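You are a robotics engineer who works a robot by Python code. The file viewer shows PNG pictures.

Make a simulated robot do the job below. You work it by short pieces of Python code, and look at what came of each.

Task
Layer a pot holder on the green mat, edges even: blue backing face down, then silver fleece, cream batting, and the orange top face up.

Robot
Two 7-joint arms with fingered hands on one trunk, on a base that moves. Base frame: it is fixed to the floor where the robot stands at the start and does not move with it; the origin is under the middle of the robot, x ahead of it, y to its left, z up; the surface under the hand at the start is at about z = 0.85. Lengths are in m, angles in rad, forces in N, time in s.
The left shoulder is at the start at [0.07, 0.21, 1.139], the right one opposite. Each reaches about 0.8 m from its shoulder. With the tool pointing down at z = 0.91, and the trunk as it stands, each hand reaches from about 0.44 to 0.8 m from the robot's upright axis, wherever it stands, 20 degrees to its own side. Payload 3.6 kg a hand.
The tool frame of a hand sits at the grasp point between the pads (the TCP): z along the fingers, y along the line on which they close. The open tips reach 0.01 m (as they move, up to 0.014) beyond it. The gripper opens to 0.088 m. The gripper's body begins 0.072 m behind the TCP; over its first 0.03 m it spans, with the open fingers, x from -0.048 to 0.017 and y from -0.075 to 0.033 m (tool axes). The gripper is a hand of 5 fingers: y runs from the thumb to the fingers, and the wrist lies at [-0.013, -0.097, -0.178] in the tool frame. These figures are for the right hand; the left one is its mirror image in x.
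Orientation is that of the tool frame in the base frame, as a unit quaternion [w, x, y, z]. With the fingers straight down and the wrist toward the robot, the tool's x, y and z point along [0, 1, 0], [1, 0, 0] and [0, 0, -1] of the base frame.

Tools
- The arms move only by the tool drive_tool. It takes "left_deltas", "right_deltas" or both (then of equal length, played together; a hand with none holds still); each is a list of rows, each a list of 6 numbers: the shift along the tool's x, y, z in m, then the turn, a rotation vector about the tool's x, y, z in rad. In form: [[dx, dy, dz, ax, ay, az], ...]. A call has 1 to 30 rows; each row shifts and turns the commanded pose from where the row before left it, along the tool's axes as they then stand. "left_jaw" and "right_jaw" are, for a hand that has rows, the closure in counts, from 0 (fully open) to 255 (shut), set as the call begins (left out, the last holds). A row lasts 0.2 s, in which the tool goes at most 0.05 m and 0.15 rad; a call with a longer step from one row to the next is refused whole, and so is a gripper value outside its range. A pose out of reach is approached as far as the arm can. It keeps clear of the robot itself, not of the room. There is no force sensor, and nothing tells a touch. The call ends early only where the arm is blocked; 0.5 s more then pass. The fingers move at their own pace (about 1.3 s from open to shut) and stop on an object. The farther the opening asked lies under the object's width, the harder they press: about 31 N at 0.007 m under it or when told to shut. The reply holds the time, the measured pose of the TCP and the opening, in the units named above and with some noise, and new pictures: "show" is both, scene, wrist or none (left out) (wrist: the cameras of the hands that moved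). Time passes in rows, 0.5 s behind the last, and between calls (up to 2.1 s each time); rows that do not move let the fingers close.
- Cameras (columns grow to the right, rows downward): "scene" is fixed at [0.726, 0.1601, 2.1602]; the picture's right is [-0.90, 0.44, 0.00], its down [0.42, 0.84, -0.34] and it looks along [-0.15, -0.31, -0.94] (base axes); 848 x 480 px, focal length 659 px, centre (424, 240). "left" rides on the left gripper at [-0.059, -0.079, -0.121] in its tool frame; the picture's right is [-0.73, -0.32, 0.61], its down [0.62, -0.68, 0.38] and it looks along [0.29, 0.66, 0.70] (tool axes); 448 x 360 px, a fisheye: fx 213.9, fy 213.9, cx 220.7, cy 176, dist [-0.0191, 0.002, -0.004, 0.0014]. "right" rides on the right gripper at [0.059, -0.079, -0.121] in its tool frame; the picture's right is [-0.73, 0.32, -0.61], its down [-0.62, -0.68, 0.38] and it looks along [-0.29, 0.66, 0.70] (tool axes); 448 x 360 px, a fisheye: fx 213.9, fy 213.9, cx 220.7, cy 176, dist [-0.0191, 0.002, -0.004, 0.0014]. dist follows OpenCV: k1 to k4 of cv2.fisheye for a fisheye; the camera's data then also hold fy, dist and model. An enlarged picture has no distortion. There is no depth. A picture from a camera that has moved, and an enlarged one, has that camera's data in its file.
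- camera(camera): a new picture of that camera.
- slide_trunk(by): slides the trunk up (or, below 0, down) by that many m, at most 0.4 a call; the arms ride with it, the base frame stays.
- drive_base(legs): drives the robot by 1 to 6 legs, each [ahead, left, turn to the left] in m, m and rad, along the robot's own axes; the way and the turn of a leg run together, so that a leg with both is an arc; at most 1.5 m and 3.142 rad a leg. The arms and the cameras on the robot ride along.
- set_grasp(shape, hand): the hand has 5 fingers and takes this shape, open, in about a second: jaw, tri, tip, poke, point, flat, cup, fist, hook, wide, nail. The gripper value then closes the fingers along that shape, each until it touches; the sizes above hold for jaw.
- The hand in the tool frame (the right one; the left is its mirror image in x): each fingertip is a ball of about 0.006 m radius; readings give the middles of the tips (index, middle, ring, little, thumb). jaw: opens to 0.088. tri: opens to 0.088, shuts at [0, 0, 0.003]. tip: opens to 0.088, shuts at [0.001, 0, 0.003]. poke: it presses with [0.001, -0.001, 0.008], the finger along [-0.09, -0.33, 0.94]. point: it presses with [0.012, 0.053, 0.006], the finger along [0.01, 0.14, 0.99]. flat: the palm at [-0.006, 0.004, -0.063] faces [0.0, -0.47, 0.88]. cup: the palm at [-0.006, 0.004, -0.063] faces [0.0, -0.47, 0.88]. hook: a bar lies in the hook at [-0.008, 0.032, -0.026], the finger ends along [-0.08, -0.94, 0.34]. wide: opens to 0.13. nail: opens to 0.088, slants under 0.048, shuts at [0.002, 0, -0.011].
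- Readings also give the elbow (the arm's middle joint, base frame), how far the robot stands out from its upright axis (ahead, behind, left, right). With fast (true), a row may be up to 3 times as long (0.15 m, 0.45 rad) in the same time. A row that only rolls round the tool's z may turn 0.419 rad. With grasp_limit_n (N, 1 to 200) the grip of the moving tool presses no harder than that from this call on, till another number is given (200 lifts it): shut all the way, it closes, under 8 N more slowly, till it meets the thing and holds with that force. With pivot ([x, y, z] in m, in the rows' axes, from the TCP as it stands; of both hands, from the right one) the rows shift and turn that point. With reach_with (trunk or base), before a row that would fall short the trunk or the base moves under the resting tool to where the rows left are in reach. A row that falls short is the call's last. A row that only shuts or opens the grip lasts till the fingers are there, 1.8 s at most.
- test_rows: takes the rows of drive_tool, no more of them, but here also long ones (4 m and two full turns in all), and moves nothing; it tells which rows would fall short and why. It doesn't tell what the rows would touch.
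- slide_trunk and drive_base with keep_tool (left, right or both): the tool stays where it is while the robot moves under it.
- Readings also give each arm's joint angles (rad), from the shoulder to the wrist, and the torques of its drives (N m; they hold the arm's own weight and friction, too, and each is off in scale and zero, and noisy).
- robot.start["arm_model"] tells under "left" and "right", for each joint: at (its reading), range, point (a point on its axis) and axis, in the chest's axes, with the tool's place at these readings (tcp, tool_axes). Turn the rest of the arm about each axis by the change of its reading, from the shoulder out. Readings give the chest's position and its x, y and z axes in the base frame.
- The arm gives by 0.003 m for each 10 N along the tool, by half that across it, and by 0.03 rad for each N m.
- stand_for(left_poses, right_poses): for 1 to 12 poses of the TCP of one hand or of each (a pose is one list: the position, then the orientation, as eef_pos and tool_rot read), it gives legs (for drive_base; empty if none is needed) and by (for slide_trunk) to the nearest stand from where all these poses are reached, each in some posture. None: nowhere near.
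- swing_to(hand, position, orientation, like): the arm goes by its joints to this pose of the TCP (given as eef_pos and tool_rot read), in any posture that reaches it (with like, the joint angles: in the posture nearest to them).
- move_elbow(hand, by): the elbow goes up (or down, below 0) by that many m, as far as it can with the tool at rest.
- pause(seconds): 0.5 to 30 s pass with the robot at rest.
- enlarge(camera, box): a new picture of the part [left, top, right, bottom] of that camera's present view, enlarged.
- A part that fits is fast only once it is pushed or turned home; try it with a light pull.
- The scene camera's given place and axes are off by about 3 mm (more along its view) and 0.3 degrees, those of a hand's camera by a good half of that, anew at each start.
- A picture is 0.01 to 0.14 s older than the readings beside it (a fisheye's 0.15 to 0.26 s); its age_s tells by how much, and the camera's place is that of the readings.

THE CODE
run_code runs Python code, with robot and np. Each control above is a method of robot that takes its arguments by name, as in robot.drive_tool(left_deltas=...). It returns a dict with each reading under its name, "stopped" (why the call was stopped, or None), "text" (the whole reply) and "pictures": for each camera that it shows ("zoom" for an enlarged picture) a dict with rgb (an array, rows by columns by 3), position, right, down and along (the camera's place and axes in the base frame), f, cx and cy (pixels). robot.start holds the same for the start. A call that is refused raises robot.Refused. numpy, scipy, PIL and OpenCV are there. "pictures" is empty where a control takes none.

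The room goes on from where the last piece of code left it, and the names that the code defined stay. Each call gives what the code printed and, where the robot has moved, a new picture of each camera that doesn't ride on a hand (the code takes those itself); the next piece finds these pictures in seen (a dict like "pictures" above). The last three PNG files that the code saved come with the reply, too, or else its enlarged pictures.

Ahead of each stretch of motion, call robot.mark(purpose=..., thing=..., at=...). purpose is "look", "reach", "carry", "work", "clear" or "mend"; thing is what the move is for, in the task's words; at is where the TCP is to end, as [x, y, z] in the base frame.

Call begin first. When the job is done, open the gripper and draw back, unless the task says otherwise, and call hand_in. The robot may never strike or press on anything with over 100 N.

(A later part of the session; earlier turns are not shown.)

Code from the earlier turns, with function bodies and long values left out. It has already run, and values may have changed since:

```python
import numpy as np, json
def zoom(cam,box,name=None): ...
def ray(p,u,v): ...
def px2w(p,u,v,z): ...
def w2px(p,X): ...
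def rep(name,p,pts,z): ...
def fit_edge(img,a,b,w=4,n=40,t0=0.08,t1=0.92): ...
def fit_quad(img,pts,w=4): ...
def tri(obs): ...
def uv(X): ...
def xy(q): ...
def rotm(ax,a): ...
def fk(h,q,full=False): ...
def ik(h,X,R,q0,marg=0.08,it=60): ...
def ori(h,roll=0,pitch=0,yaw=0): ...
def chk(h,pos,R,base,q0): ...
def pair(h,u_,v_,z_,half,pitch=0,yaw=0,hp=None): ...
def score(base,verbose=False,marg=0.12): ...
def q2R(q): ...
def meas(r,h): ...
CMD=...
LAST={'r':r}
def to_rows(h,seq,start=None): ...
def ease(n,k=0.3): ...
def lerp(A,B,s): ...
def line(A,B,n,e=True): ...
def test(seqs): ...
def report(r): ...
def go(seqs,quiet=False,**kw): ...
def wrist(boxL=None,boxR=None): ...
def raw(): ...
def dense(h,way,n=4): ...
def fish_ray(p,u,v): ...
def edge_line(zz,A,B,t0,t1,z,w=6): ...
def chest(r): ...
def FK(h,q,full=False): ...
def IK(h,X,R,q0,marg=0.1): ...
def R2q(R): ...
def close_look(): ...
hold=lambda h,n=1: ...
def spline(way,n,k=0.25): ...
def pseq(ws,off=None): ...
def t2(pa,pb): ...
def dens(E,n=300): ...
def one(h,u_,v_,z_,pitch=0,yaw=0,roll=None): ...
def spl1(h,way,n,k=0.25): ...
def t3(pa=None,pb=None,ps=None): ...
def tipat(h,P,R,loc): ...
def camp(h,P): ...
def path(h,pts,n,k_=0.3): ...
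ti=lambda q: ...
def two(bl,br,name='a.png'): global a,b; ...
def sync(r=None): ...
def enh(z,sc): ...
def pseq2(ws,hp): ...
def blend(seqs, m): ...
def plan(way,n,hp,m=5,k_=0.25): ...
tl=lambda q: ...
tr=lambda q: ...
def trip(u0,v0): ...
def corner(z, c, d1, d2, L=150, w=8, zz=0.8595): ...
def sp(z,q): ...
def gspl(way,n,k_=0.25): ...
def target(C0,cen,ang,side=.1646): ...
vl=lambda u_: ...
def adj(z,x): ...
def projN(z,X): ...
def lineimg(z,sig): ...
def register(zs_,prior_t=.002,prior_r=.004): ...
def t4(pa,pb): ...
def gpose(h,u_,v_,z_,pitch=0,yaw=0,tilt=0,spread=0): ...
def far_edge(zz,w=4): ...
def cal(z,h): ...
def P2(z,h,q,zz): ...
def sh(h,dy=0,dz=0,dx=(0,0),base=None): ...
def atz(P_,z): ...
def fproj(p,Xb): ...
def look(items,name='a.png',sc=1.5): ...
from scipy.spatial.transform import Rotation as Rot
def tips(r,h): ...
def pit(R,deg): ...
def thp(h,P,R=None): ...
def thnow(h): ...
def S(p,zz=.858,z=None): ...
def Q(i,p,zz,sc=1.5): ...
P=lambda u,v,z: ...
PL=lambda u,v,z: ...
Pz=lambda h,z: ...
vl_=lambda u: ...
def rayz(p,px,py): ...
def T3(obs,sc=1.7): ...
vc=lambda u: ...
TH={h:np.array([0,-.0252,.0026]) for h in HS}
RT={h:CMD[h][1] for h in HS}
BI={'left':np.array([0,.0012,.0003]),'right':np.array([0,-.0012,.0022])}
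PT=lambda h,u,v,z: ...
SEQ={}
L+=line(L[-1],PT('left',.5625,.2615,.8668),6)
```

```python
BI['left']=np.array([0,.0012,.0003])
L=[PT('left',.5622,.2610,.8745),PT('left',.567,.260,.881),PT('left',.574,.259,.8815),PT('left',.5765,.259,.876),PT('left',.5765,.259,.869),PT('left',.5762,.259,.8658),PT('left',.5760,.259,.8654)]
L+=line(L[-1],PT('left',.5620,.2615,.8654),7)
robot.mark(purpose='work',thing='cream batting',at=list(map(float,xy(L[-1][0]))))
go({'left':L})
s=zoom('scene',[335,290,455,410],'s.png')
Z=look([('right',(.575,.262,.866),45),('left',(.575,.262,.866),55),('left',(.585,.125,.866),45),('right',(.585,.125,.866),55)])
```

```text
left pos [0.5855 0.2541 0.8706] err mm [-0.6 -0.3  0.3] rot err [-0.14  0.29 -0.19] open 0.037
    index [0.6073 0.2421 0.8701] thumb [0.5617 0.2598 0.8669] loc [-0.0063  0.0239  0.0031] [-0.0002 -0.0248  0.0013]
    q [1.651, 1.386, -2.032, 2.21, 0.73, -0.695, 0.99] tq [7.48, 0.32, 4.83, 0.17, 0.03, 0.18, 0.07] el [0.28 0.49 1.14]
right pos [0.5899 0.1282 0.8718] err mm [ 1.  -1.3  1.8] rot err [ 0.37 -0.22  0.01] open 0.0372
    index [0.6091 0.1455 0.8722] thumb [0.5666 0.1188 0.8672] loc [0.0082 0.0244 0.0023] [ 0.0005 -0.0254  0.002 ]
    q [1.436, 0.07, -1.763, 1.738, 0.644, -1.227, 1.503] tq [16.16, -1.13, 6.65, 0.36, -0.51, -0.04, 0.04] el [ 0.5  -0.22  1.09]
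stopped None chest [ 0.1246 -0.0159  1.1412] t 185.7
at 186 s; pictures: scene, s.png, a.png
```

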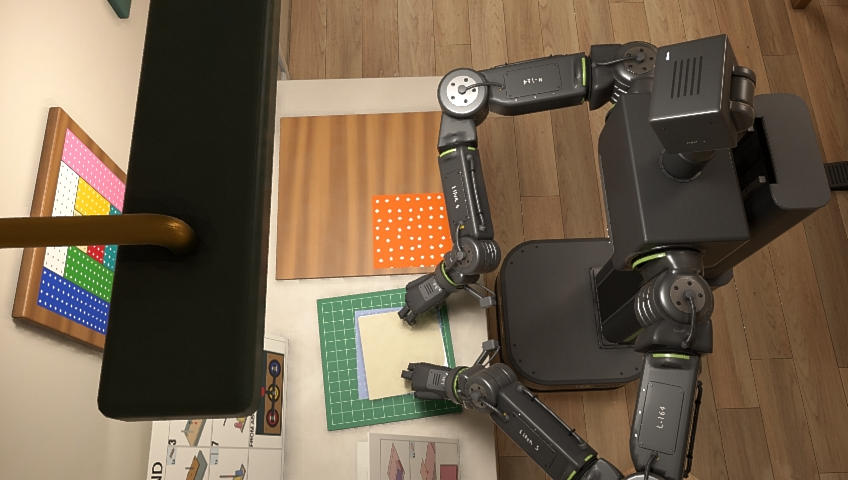

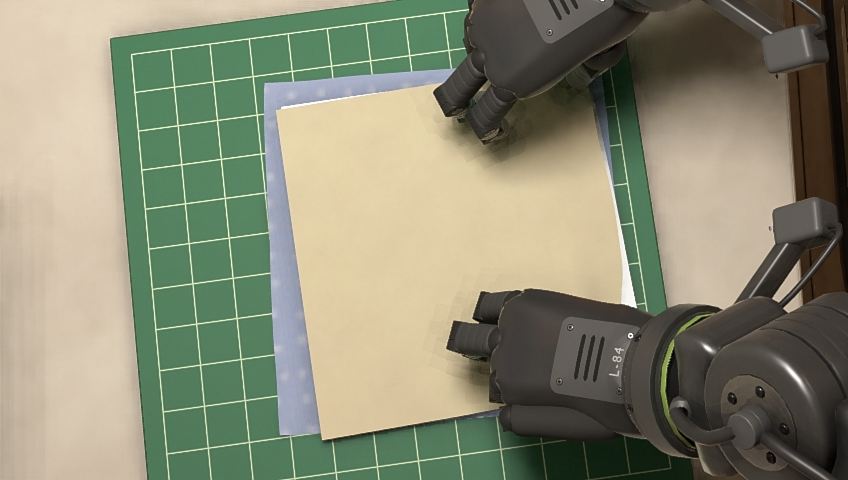

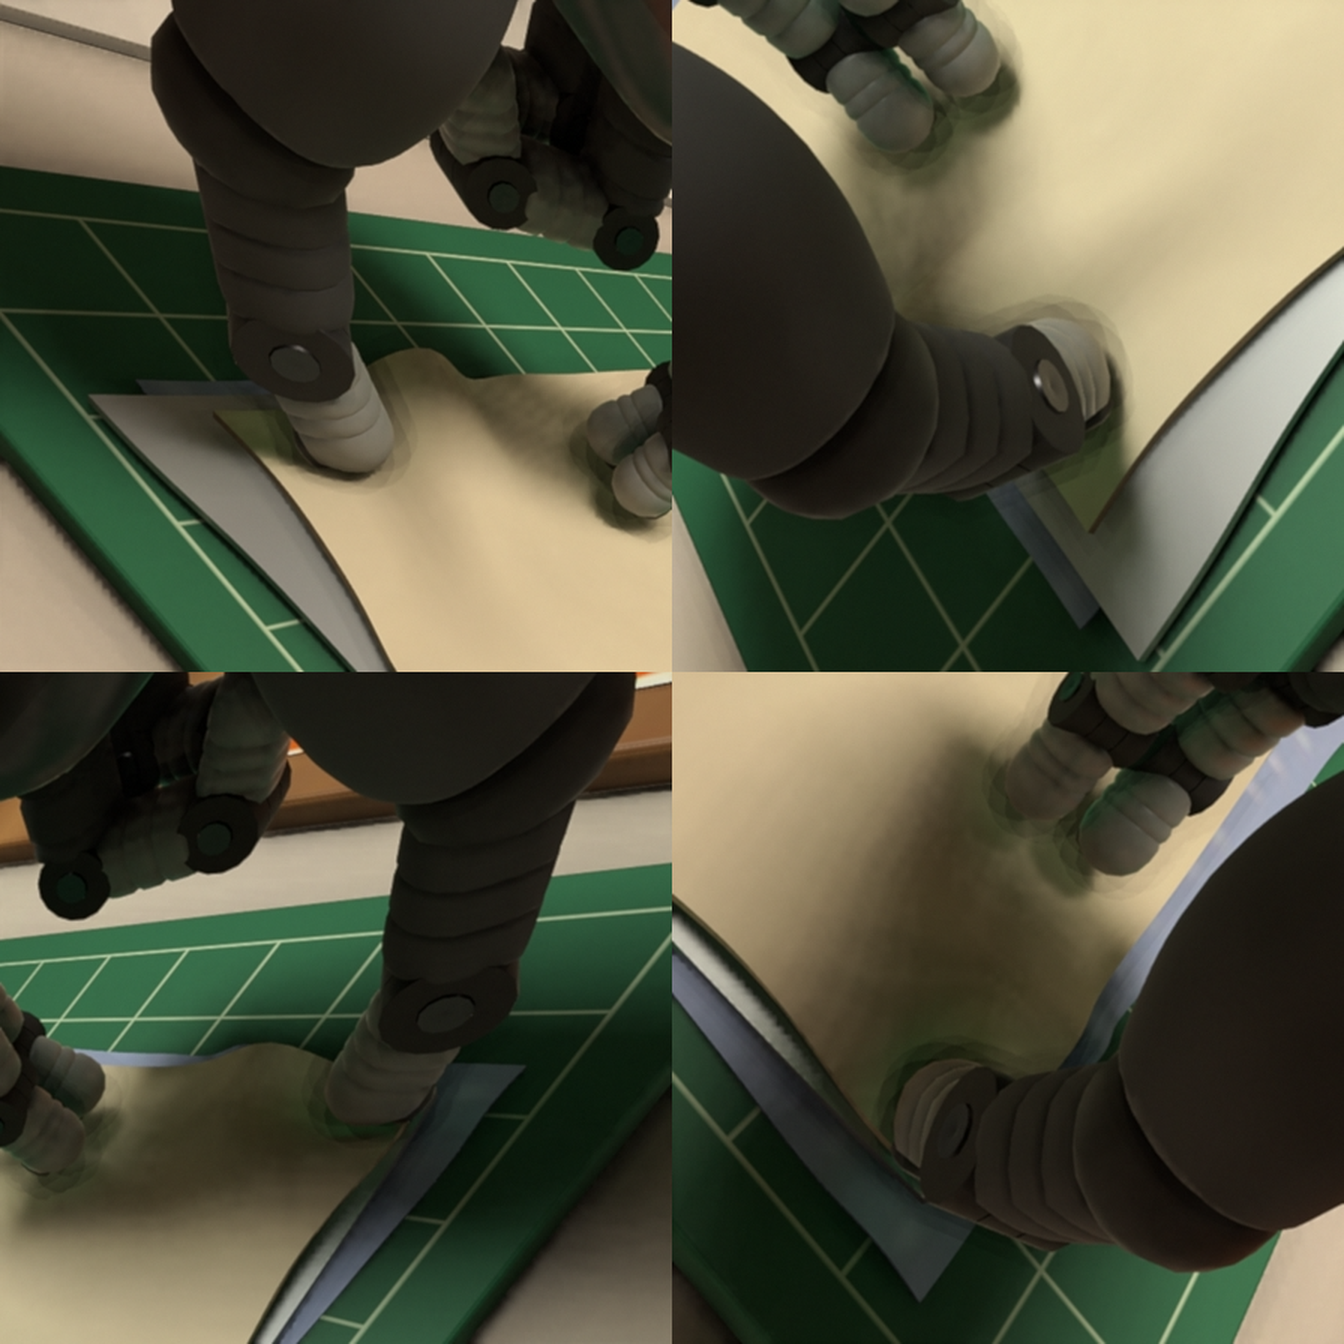

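```python
print('cFR',S((277,110),.8605),'cFL',S((322,440),.8605),'sFR',S((281,106),.858))
print('cNL',Q(0,(213,411),.861),Q(1,(1092,533),.861),'sNL',Q(0,(90,395),.858),Q(1,(1142,657),.858),'bNL',Q(0,(137,380),.856),Q(1,(1080,628),.856))
p0=thnow('left'); print(p0)
R0=pit(CMD['left'][1],-6.5)
B=thp('left',p0+[0,0,-.0003],R0)
L=line(CMD['left'],B,5)
t=test({'left':L})
if 'every row' in t['text']:
    robot.mark(purpose='mend',thing='cream batting',at=list(map(float,xy(L[-1][0]))))
    go({'left':L})
    print(np.round(tips(LAST['r'],'left')[[0,1,4]],4))
    s=zoom('scene',[335,290,455,410],'s.png')
    Z=look([('right',(.585,.262,.866),45),('left',(.585,.262,.866),55)],sc=1.7)
```

```text
cFR [0.7187 0.1277 0.8605] cFL [0.6988 0.291  0.8605] sFR [0.7169 0.1252 0.858 ]
cNL [0.5457 0.2679 0.861 ] [0.5467 0.2709 0.861 ] sNL [0.5333 0.2733 0.858 ] [0.5345 0.2749 0.858 ] bNL [0.541  0.2787 0.856 ] [0.5424 0.2804 0.856 ]
[0.562  0.2603 0.8651]
every row is in reach
left fingertips at the last pose, as now bent (base frame): [[0.654, -0.023, 0.864], [0.662, -0.012, 0.863], [0.649, 0.018, 0.912], [0.654, 0.027, 0.918], [0.619, 0.012, 0.865]]
left pos [0.5858 0.2548 0.8689] err mm [-0.7  0.4  1.8] rot err [ 0.06 -0.17 -0.21] open 0.0332
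    index [0.6053 0.2421 0.8665] thumb [0.5646 0.2595 0.8683] loc [-0.0075  0.022   0.0024] [-0.0005 -0.0217  0.0008]
    q [1.749, 1.321, -2.098, 2.161, 0.915, -0.757, 0.895] tq [7.97, -1.64, 3.71, -0.73, 0.18, 0.02, 0.08] el [0.29 0.48 1.14]
right pos [0.5898 0.1282 0.8718] err mm [ 0.9 -1.3  1.8] rot err [ 0.37 -0.22  0.01] open 0.0372
    index [0.609  0.1454 0.8722] thumb [0.5665 0.1188 0.8672] loc [0.0082 0.0244 0.0023] [ 0.0005 -0.0254  0.002 ]
    q [1.436, 0.07, -1.761, 1.74, 0.644, -1.227, 1.501] tq [16.17, -1.28, 6.57, 0.17, -0.5, -0.02, 0.01] el [ 0.49 -0.22  1.09]
stopped None chest [ 0.124  -0.0159  1.1405] t 187.5
[[0.6053 0.2421 0.8665]
 [0.6087 0.2562 0.8652]
 [0.5646 0.2595 0.8683]]
at 188 s; pictures: scene, s.png, a.png
```

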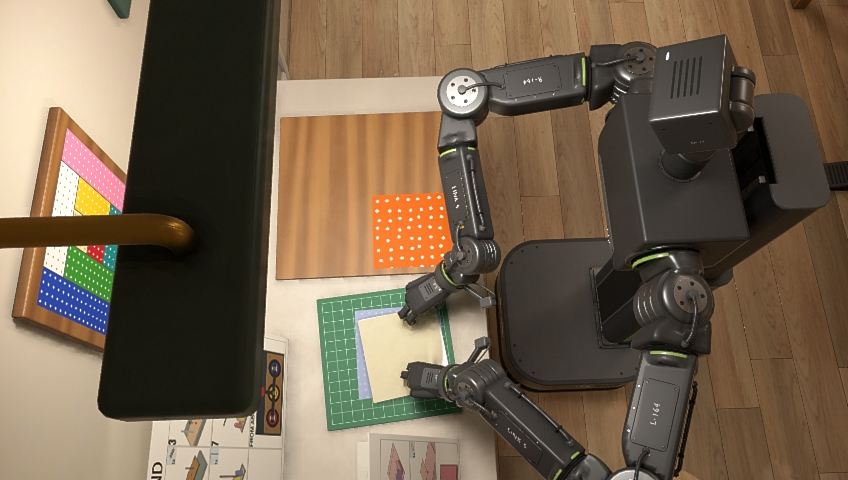

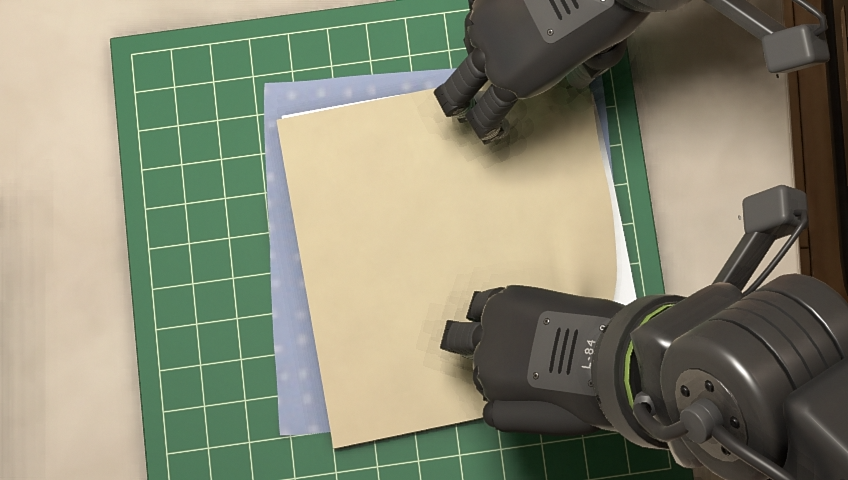

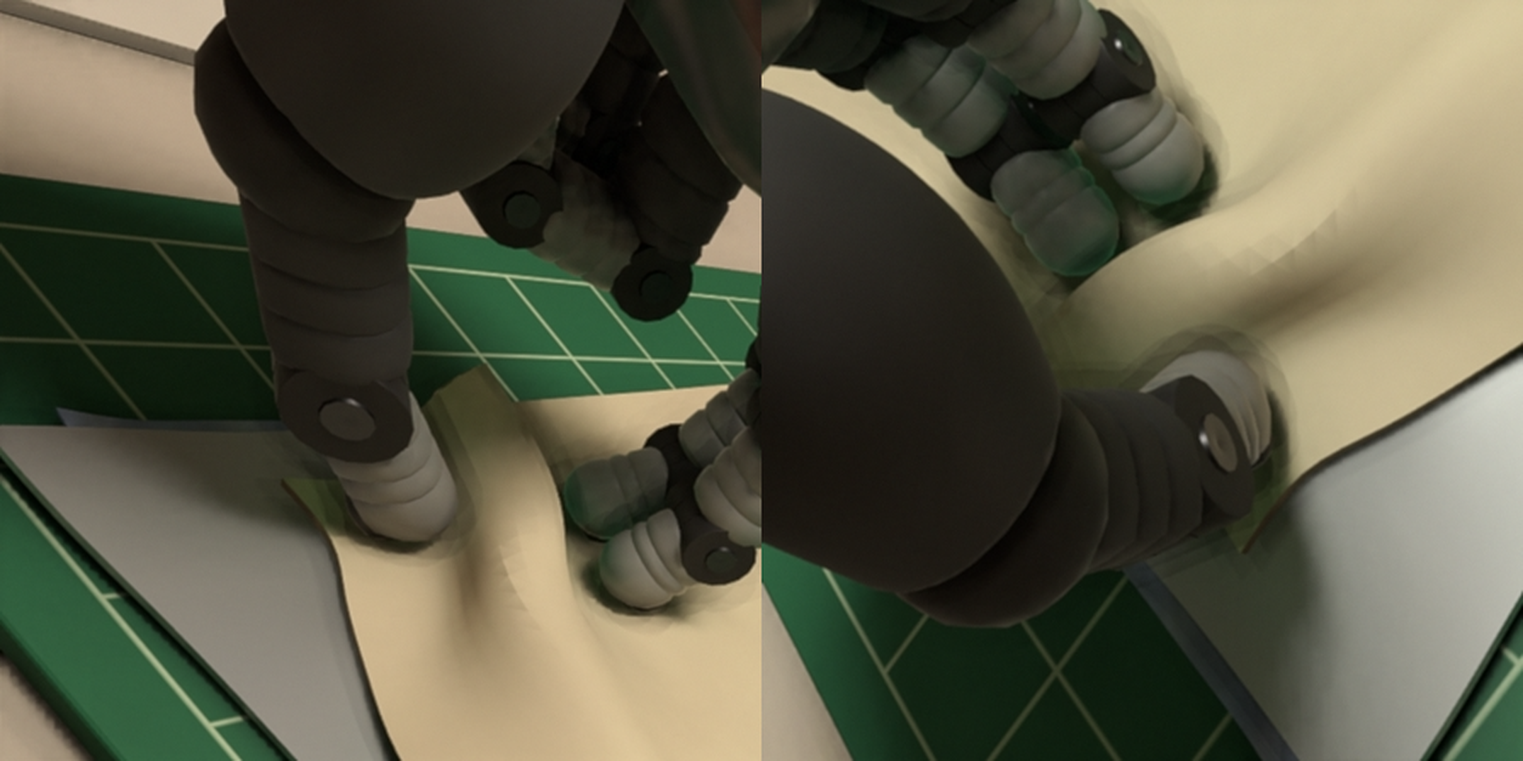

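```python
print('cFR',S((277,119),.8605),'cFL',S((334,448),.8605))
print('cNL',Q(0,(283,480),.861,1.7),Q(1,(1245,553),.861,1.7),'s near',Q(0,(0,455),.858,1.7),Q(0,(295,760),.858,1.7))
A=CMD['left']; yv=A[1][:,1].copy(); yv[2]=0; yv/=np.linalg.norm(yv)
B=(A[0]+.0045*yv,A[1])
robot.mark(purpose='mend',thing='cream batting',at=list(map(float,xy(B[0]))))
go({'left':[lerp(A,B,.6),B,B]},left_jaw=130)
print(np.round(tips(LAST['r'],'left')[[0,1,4]],4))
s=zoom('scene',[335,290,455,410],'s.png')
Z=look([('right',(.575,.262,.866),52),('left',(.575,.262,.866),62)],sc=1.7)
```

```text
cFR [0.7187 0.1323 0.8605] cFL [0.6931 0.295  0.8605]
cNL [0.56   0.2649 0.861 ] [0.5609 0.2684 0.861 ] s near [0.5328 0.2711 0.858 ] [0.5412 0.2237 0.858 ]
left pos [0.5901 0.2555 0.8691] err mm [-0.8  2.2  2. ] rot err [ 0.06 -0.17 -0.21] open 0.0459
    index [0.6168 0.2416 0.8651] thumb [0.5603 0.2628 0.8674] loc [-0.0068  0.0293  0.0039] [-0.0001 -0.0307  0.002 ]
    q [1.745, 1.307, -2.094, 2.145, 0.922, -0.754, 0.894] tq [8.56, -2.4, 4.9, -0.91, -0.23, 0.26, 0.12] el [0.3  0.48 1.14]
right pos [0.5894 0.1283 0.8719] err mm [ 0.5 -1.1  1.9] rot err [ 0.37 -0.22  0.01] open 0.0372
    index [0.6086 0.1456 0.8723] thumb [0.5661 0.1189 0.8673] loc [0.0082 0.0244 0.0023] [ 0.0005 -0.0254  0.002 ]
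    q [1.436, 0.07, -1.761, 1.738, 0.644, -1.227, 1.499] tq [16.44, -0.67, 6.8, 0.38, -0.5, -0.02, 0.02] el [ 0.49 -0.22  1.09]
stopped None chest [ 0.1232 -0.0171  1.1403] t 189.1
[[0.6168 0.2416 0.8651]
 [0.619  0.2552 0.8657]
 [0.5603 0.2628 0.8674]]
at 189 s; pictures: scene, s.png, a.png
```

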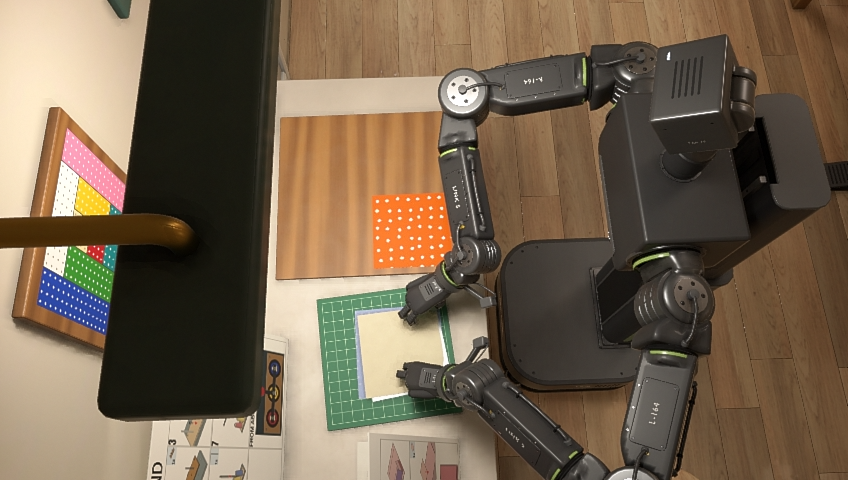

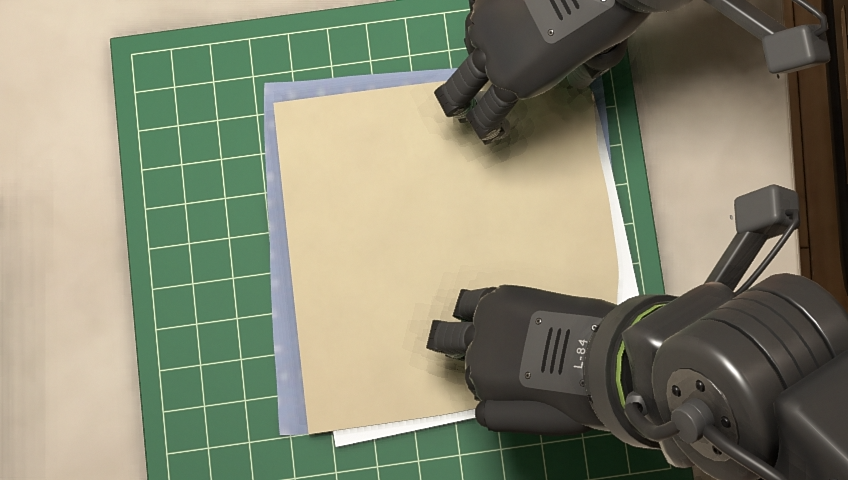

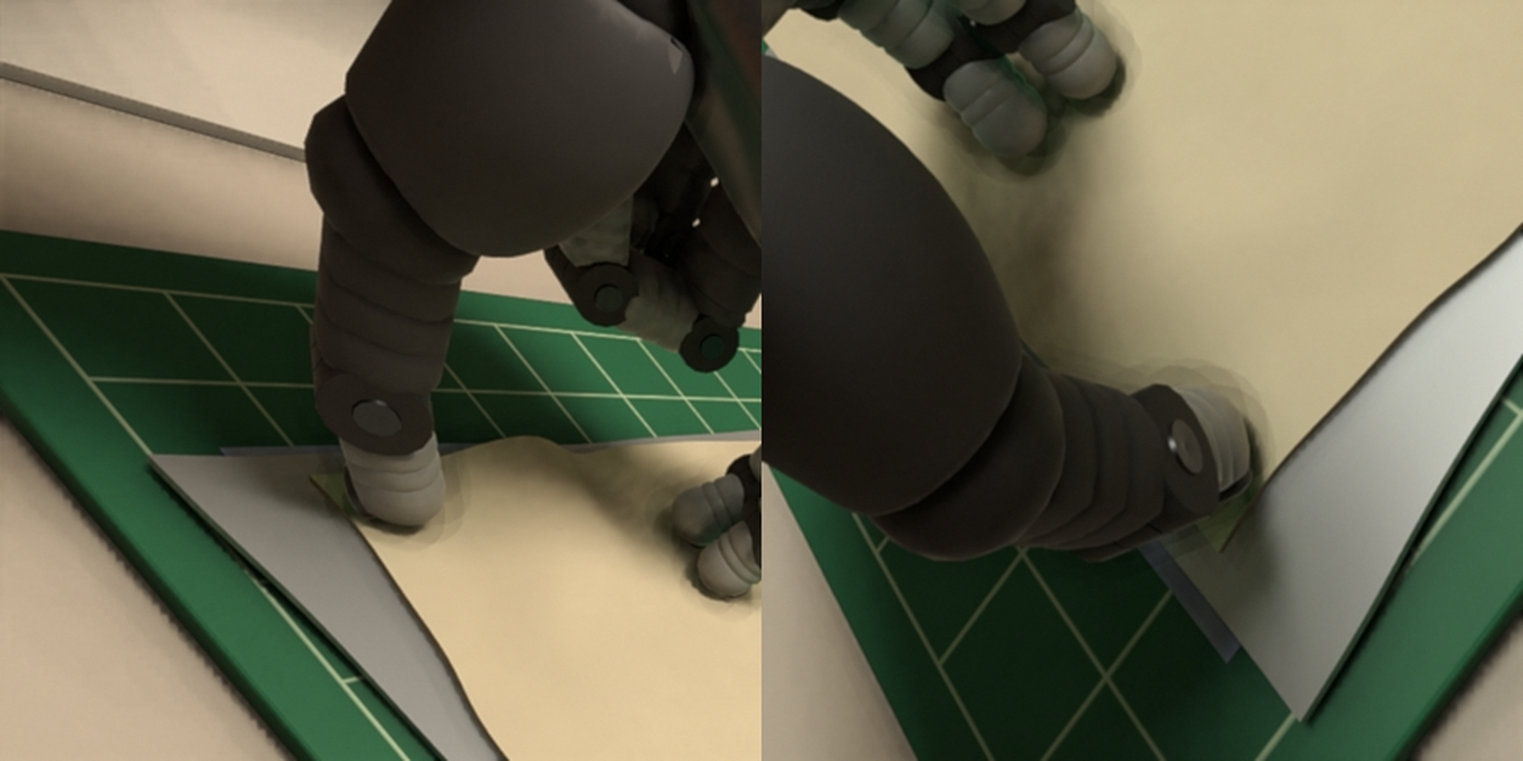

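```python
print('cFR',S((274,102),.8605),'cFL',S((308,433),.8605),'sFL',S((336,446),.857),'s left',S((474,417),.857))
print('cNL',Q(0,(308,477),.861,1.7),Q(1,(1223,551),.861,1.7),'sNL',Q(0,(150,454),.857,1.7),Q(1,(1303,722),.857,1.7))
A0=[CMD['left'][0].copy(),CMD['left'][1].copy()]
PIV=np.array([.566,.119,0])
def arcp(f):
    Rz=Rot.from_rotvec([0,0,np.radians(-5.2*f)]).as_matrix()
    return (PIV+Rz@(A0[0]-PIV)+np.array([.005,-.001,0])*f,Rz@A0[1])
L=[arcp(f) for f in (.05,.14,.26,.38,.46,.5)]
t=test({'left':L+[arcp(1)]})
if 'every row' in t['text']:
    robot.mark(purpose='mend',thing='silver fleece',at=list(map(float,xy(arcp(1)[0]))))
    go({'left':L})
    print(np.round(tips(LAST['r'],'left')[[0,1,4]],4))
    s=zoom('scene',[335,290,455,410],'s.png')
    Z=look([('right',(.575,.262,.866),52),('left',(.575,.262,.866),62),('left',(.585,.125,.866),45),('right',(.585,.125,.866),55)])
```

```text
cFR [0.7201 0.1236 0.8605] cFL [0.7055 0.2874 0.8605] sFL [0.6924 0.2937 0.857 ] s left [0.6253 0.283  0.857 ]
cNL [0.5478 0.2675 0.861 ] [0.5484 0.2713 0.861 ] sNL [0.5313 0.2753 0.857 ] [0.5307 0.2767 0.857 ]
every row is in reach
left fingertips at the last pose, as now bent (base frame): [[0.673, -0.041, 0.863], [0.682, -0.03, 0.863], [0.668, 0.004, 0.912], [0.674, 0.011, 0.918], [0.634, 0.005, 0.865]]
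left pos [0.5989 0.252  0.8678] err mm [-0.5  0.5  0.7] rot err [ 0.26  0.05 -0.02] open 0.0243
    index [0.6136 0.2401 0.8652] thumb [0.5799 0.2566 0.8654] loc [-0.0072  0.0175  0.0025] [-0.0009 -0.0195  0.0027]
    q [1.749, 1.279, -2.094, 2.103, 0.979, -0.726, 0.819] tq [8.66, -2.45, 4.59, -1.14, -0.11, 0.33, 0.1] el [0.31 0.48 1.15]
right pos [0.5895 0.1283 0.8719] err mm [ 0.7 -1.2  1.9] rot err [ 0.37 -0.22  0.01] open 0.0373
    index [0.6087 0.1456 0.8723] thumb [0.5663 0.1189 0.8673] loc [0.0082 0.0244 0.0023] [ 0.0005 -0.0254  0.002 ]
    q [1.436, 0.07, -1.761, 1.738, 0.644, -1.227, 1.499] tq [16.12, -0.82, 6.73, 0.39, -0.49, -0.03, 0.05] el [ 0.49 -0.22  1.09]
stopped None chest [ 0.1232 -0.0171  1.1403] t 190.9
[[0.6136 0.2401 0.8652]
 [0.6174 0.2547 0.8652]
 [0.5799 0.2566 0.8654]]
at 191 s; pictures: scene, s.png, a.png
```

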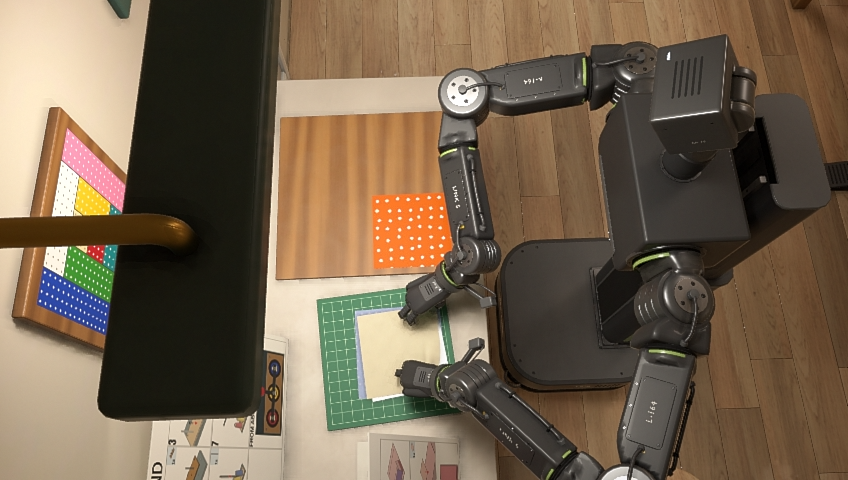

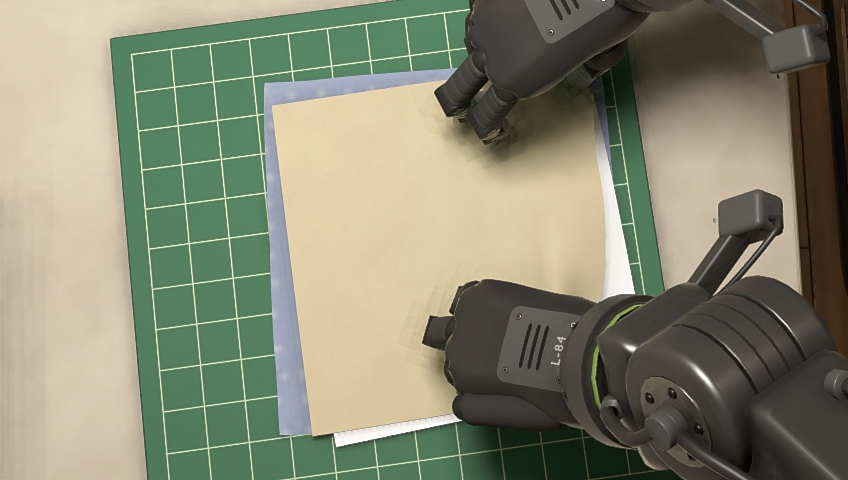

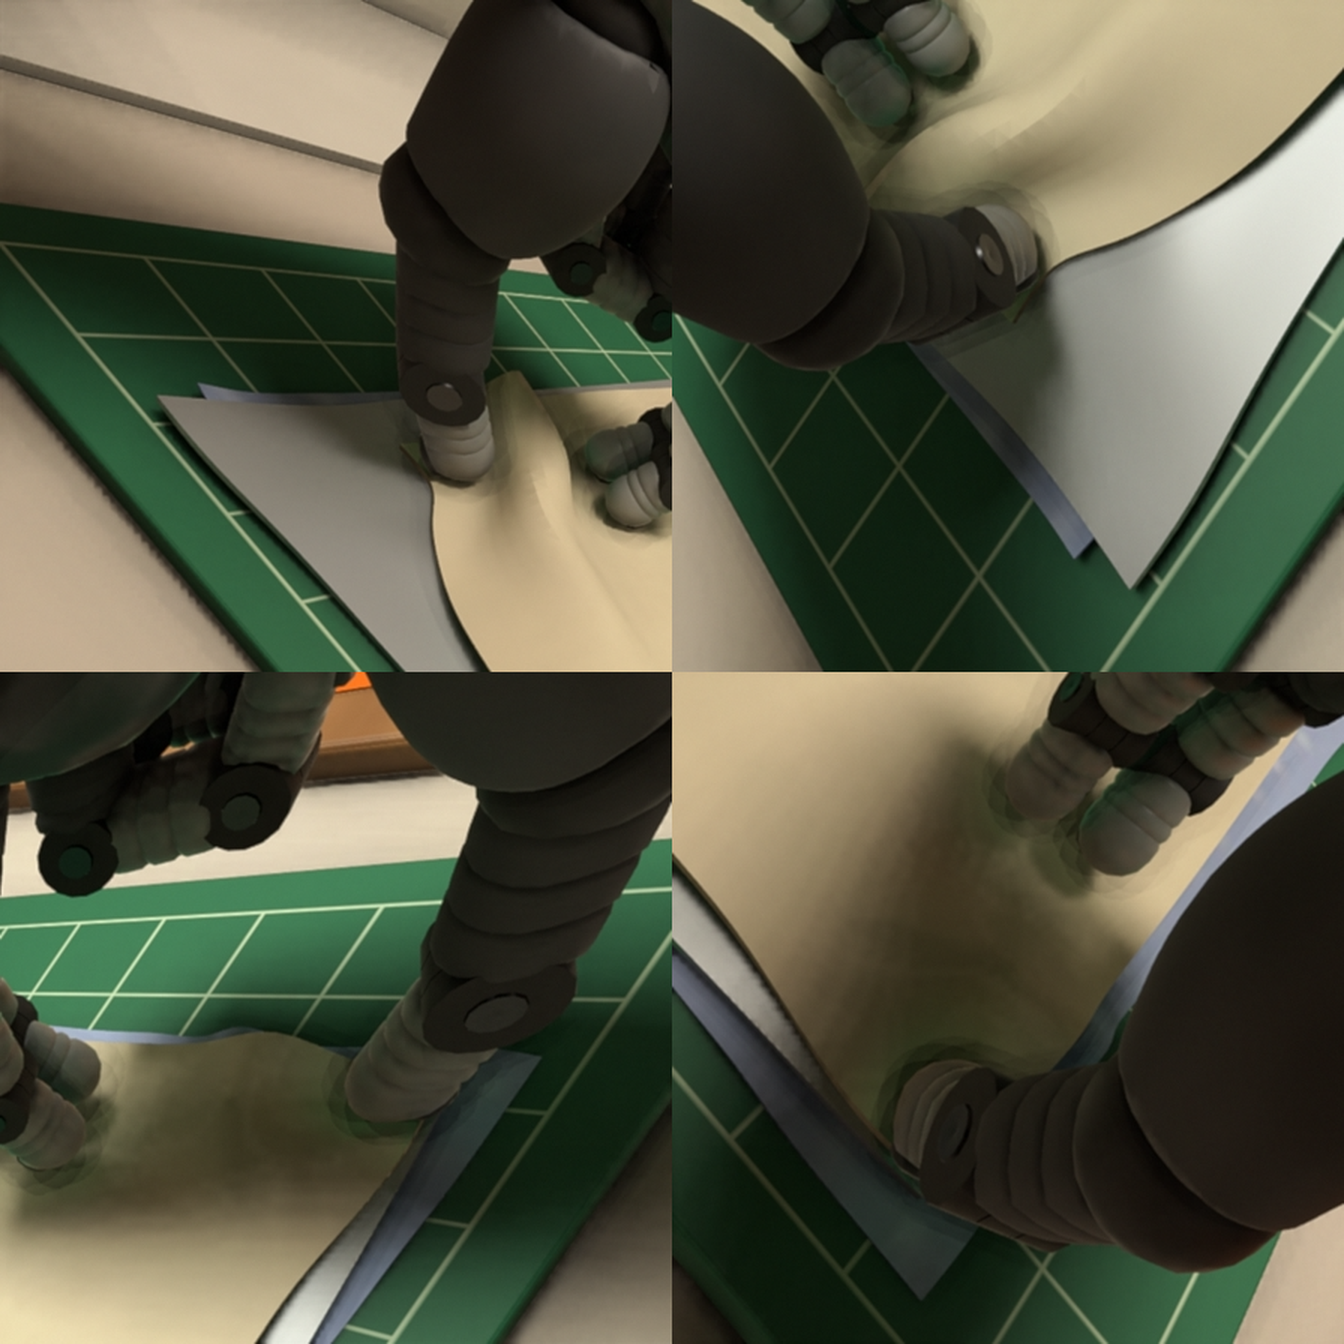

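```python
print('cFR',S((272,105),.8605),'cFL',S((313,436),.8605),'sFL',S((336,446),.857))
print('cNL',Q(0,(400,445),.861),Q(1,(1013,322),.861),'edge',Q(0,(432,495),.861),Q(0,(440,570),.861),Q(0,(488,668),.861),Q(1,(1060,262),.861),Q(1,(1210,195),.861))
print('sNL',Q(0,(158,395),.857),Q(1,(1132,588),.857),'bNL',Q(0,(198,385),.857),Q(1,(1077,557),.857))
A=CMD['left']
L=[(A[0]+[0,0,.004],A[1]),(A[0]+[0,0,.014],A[1]),(A[0]+[-.002,0,.023],A[1]),(A[0]+[-.008,.002,.027],A[1])]
robot.mark(purpose='mend',thing='silver fleece',at=list(map(float,xy(np.array([.557,.262,.868])))))
go({'left':L},left_jaw=180)
s=zoom('scene',[335,290,455,410],'s.png')
Z=look([('right',(.575,.262,.866),52),('left',(.575,.262,.866),62)],sc=1.7)
```

```text
cFR [0.7212 0.125  0.8605] cFL [0.7031 0.2889 0.8605] sFL [0.6924 0.2937 0.857 ]
cNL [0.5679 0.2618 0.861 ] [0.5703 0.2649 0.861 ] edge [0.5674 0.2487 0.861 ] [0.5591 0.2307 0.861 ] [0.5556 0.2078 0.861 ] [0.5706 0.253  0.861 ] [0.5598 0.2301 0.861 ]
sNL [0.5355 0.2767 0.857 ] [0.5362 0.2763 0.857 ] bNL [0.5423 0.2796 0.857 ] [0.5435 0.2801 0.857 ]
left pos [0.5918 0.2533 0.894 ] err mm [ 0.4 -0.2 -0.1] rot err [-0.06  0.03 -0.02] open 0.0246
    index [0.6074 0.2404 0.8916] thumb [0.5723 0.2581 0.891 ] loc [-0.0078  0.0186  0.0024] [-0.0008 -0.02    0.0033]
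    q [1.801, 1.328, -2.061, 2.154, 1.051, -0.789, 0.764] tq [11.64, -2.31, 6.98, -0.85, -0.07, 0.44, 0.08] el [0.29 0.48 1.15]
right pos [0.5899 0.1283 0.8718] err mm [ 1.1 -1.1  1.8] rot err [ 0.37 -0.22  0.01] open 0.0373
    index [0.6091 0.1456 0.8722] thumb [0.5667 0.1189 0.8672] loc [0.0082 0.0244 0.0023] [ 0.0005 -0.0254  0.002 ]
    q [1.438, 0.07, -1.761, 1.74, 0.644, -1.229, 1.501] tq [16.13, -0.44, 6.78, 0.28, -0.5, -0.01, 0.02] el [ 0.49 -0.22  1.09]
stopped None chest [ 0.1254 -0.016   1.1403] t 192.4
at 192 s; pictures: scene, s.png, a.png
```

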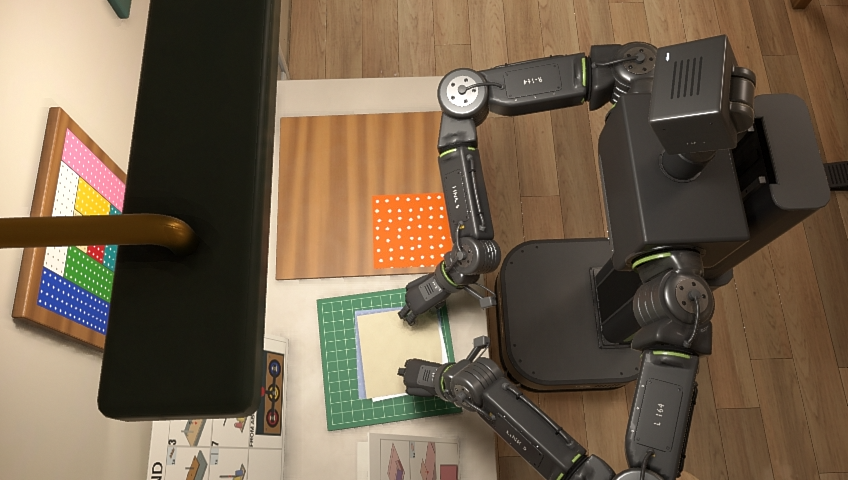

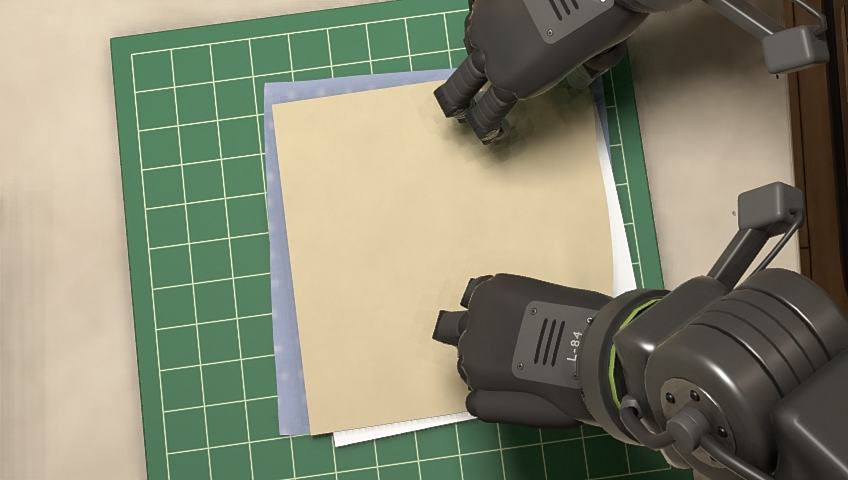

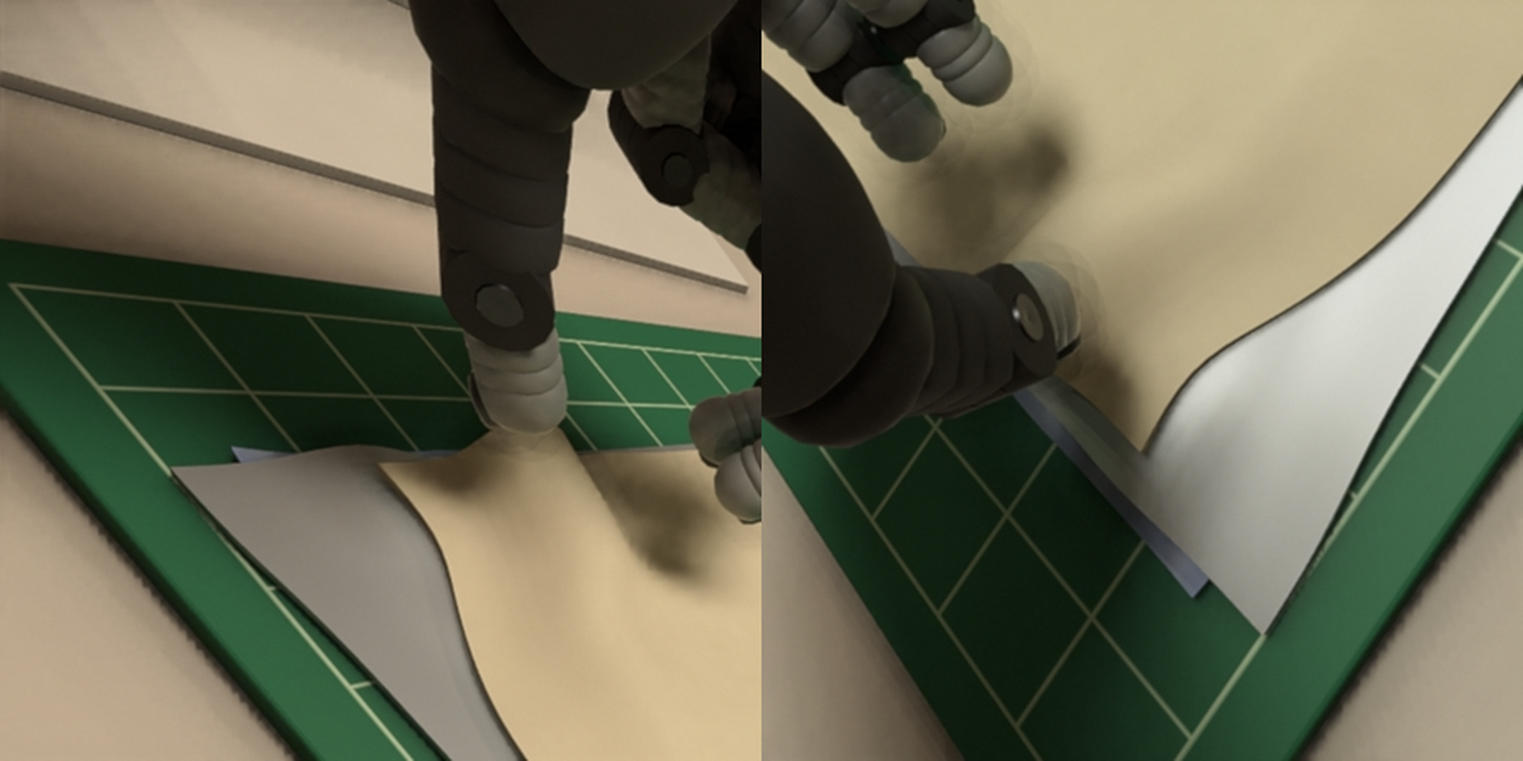

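```python
q=lambda i,p,z:Q(i,p,z,1.7)
print('cFR',S((272,104),.8605),'cFL',S((311,435),.8605),'sFL',S((336,446),.857))
print('cNL',T3([(0,(379,463)),(1,(1143,452))]),q(0,(379,463),.862),q(1,(1143,452),.862))
print('edge',q(0,(420,515),.864),q(0,(445,560),.864),q(0,(470,670),.861),q(1,(1200,365),.864),q(1,(1340,270),.862))
print('sNL',q(0,(172,467),.856),q(1,(1264,634),.856),'bNL',q(0,(231,447),.857),q(1,(1196,598),.857))
print('s near',q(0,(450,760),.857),q(1,(1520,190),.857))
```

```text
cFR [0.7212 0.1245 0.8605] cFL [0.704  0.2884 0.8605] sFL [0.6924 0.2937 0.857 ]
cNL (array([0.5594, 0.2725, 0.8611]), [0.2, 0.2]) [0.5591 0.2716 0.862 ] [0.5588 0.2723 0.862 ]
edge [0.5587 0.2581 0.864 ] [0.5577 0.2483 0.864 ] [0.5517 0.228  0.861 ] [0.5599 0.2564 0.864 ] [0.5543 0.2323 0.862 ]
sNL [0.5328 0.2752 0.856 ] [0.533  0.2774 0.856 ] bNL [0.5416 0.2788 0.857 ] [0.5419 0.2816 0.857 ]
s near [0.5422 0.2147 0.857 ] [0.5447 0.2077 0.857 ]
at 192 s; pictures: none, as the robot has not moved
```

```python
TH['left']=np.array([0,-.0315,.0022]); RT['left']=pit(RT['left'],2)
BI['left']=np.array([-.0003,.0008,0])
A=CMD['left']; B=PT('left',.5505,.263,.884)
L=line(A,B,4)+[PT('left',.5505,.263,z) for z in (.875,.868,.8642,.8636)]
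L+=line(L[-1],PT('left',.5695,.2620,.8636),9)
t=test({'left':L})
if 'every row' in t['text']:
    robot.mark(purpose='mend',thing='silver fleece',at=list(map(float,xy(L[-1][0]))))
    go({'left':L},left_jaw=110)
    s=zoom('scene',[335,290,455,410],'s.png')
    Z=look([('right',(.575,.262,.866),52),('left',(.575,.262,.866),62),('left',(.585,.125,.866),45),('right',(.585,.125,.866),55)])
```

```text
every row is in reach
left fingertips at the last pose, as now bent (base frame): [[0.662, -0.027, 0.87], [0.671, -0.014, 0.869], [0.655, 0.017, 0.915], [0.66, 0.026, 0.92], [0.636, 0.003, 0.864]]
left pos [0.5985 0.2534 0.871 ] err mm [-1.3 -0.5  0.9] rot err [-0.01  0.41  0.05] open 0.048
    index [0.6269 0.238  0.8725] thumb [0.5702 0.2601 0.8646] loc [-0.0081  0.0312  0.0028] [-0.0002 -0.0297  0.0026]
    q [1.665, 1.358, -2.054, 2.178, 0.686, -0.667, 1.035] tq [8.41, -1.42, 5.32, -0.96, -0.34, 0.38, 0.13] el [0.28 0.49 1.14]
right pos [0.5895 0.1282 0.8719] err mm [ 0.7 -1.3  1.9] rot err [ 0.37 -0.22  0.01] open 0.0373
    index [0.6088 0.1455 0.8723] thumb [0.5663 0.1188 0.8673] loc [0.0082 0.0244 0.0023] [ 0.0005 -0.0254  0.002 ]
    q [1.436, 0.07, -1.761, 1.738, 0.644, -1.227, 1.501] tq [16.12, -1.45, 6.75, 0.23, -0.5, 0.01, 0.01] el [ 0.49 -0.22  1.09]
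stopped None chest [ 0.123  -0.0165  1.1398] t 196.3
at 196 s; pictures: scene, s.png, a.png
```

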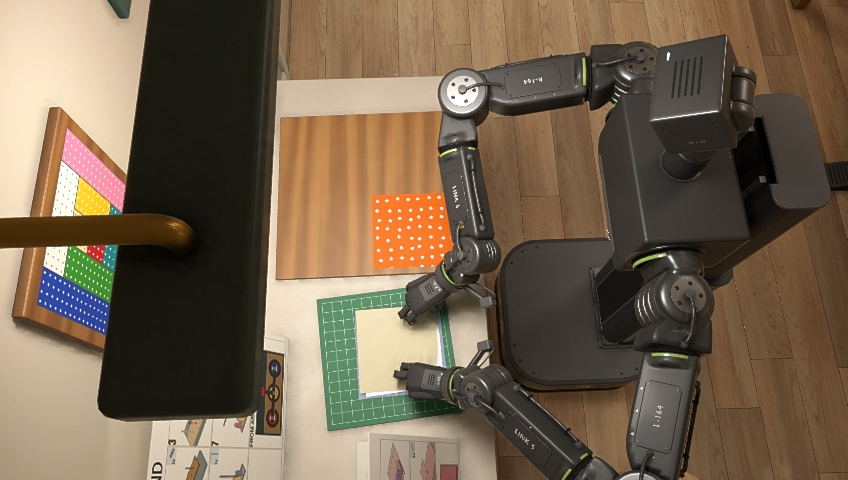

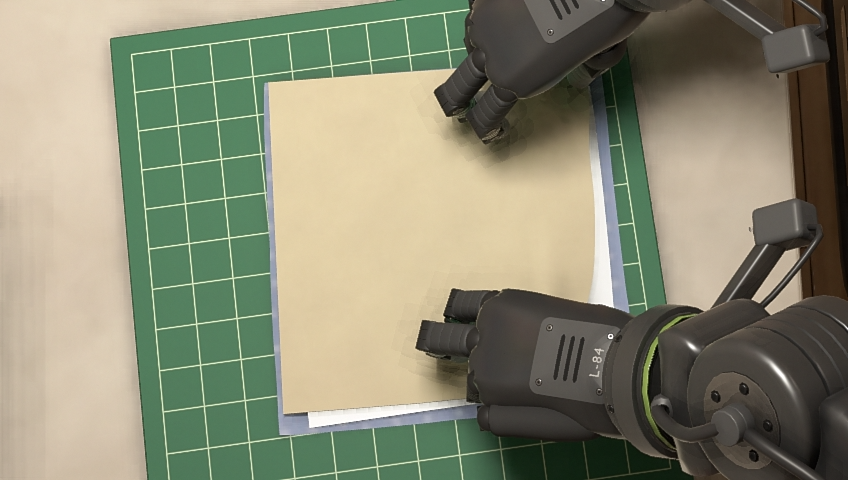

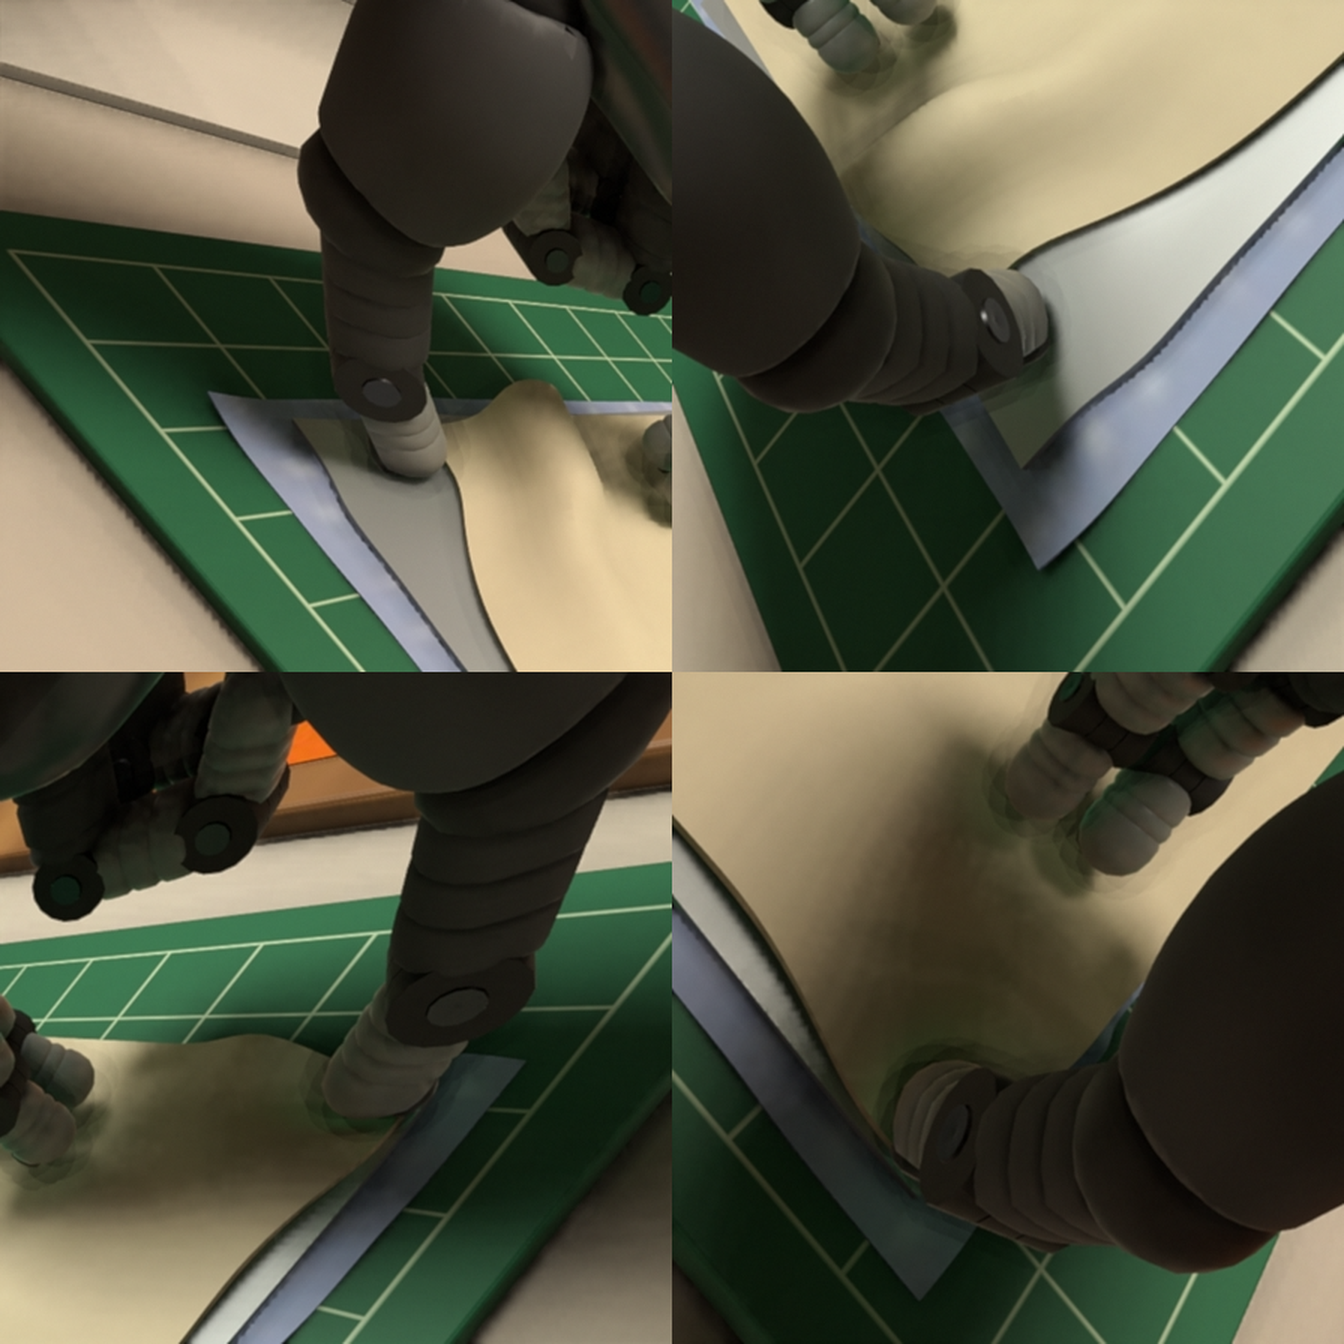

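```python
print('cFR',S((269,82),.8605),'cFL',S((284,413),.8605),'c left',S((465,400),.8605),'c right',S((445,70),.8605))
print('sFL',S((309,427),.858),'s left',S((465,408),.858),'s far',S((308,413),.858))
print('s near',S((596,130),.858),S((606,240),.858),S((612,300),.858))
print('sNL',Q(0,(292,420),.859),Q(1,(1026,470),.859),'bNL',Q(0,(209,391),.857),Q(1,(1039,571),.857))
print('c edge',Q(0,(450,465),.862),Q(0,(470,565),.862),Q(1,(1020,260),.862),Q(1,(1200,175),.862))
s2=zoom('scene',[365,375,425,415],'s2.png')
Z=look([('right',(.61,.27,.866),26),('left',(.605,.27,.866),32)],sc=1.7)
```

```text
cFR [0.7226 0.1131 0.8605] cFL [0.7169 0.2774 0.8605] c left [0.6293 0.2751 0.8605] c right [0.6336 0.1109 0.8605]
sFL [0.7052 0.2843 0.858 ] s left [0.6295 0.2786 0.858 ] s far [0.7055 0.2776 0.858 ]
s near [0.5589 0.1446 0.858 ] [0.5569 0.2001 0.858 ] [0.5555 0.2298 0.858 ]
sNL [0.5518 0.2713 0.859 ] [0.5541 0.2749 0.859 ] bNL [0.5425 0.2798 0.857 ] [0.5445 0.2814 0.857 ]
c edge [0.5741 0.257  0.862 ] [0.564  0.2314 0.862 ] [0.5758 0.257  0.862 ] [0.564  0.2283 0.862 ]
at 196 s; pictures: s2.png, a.png
```

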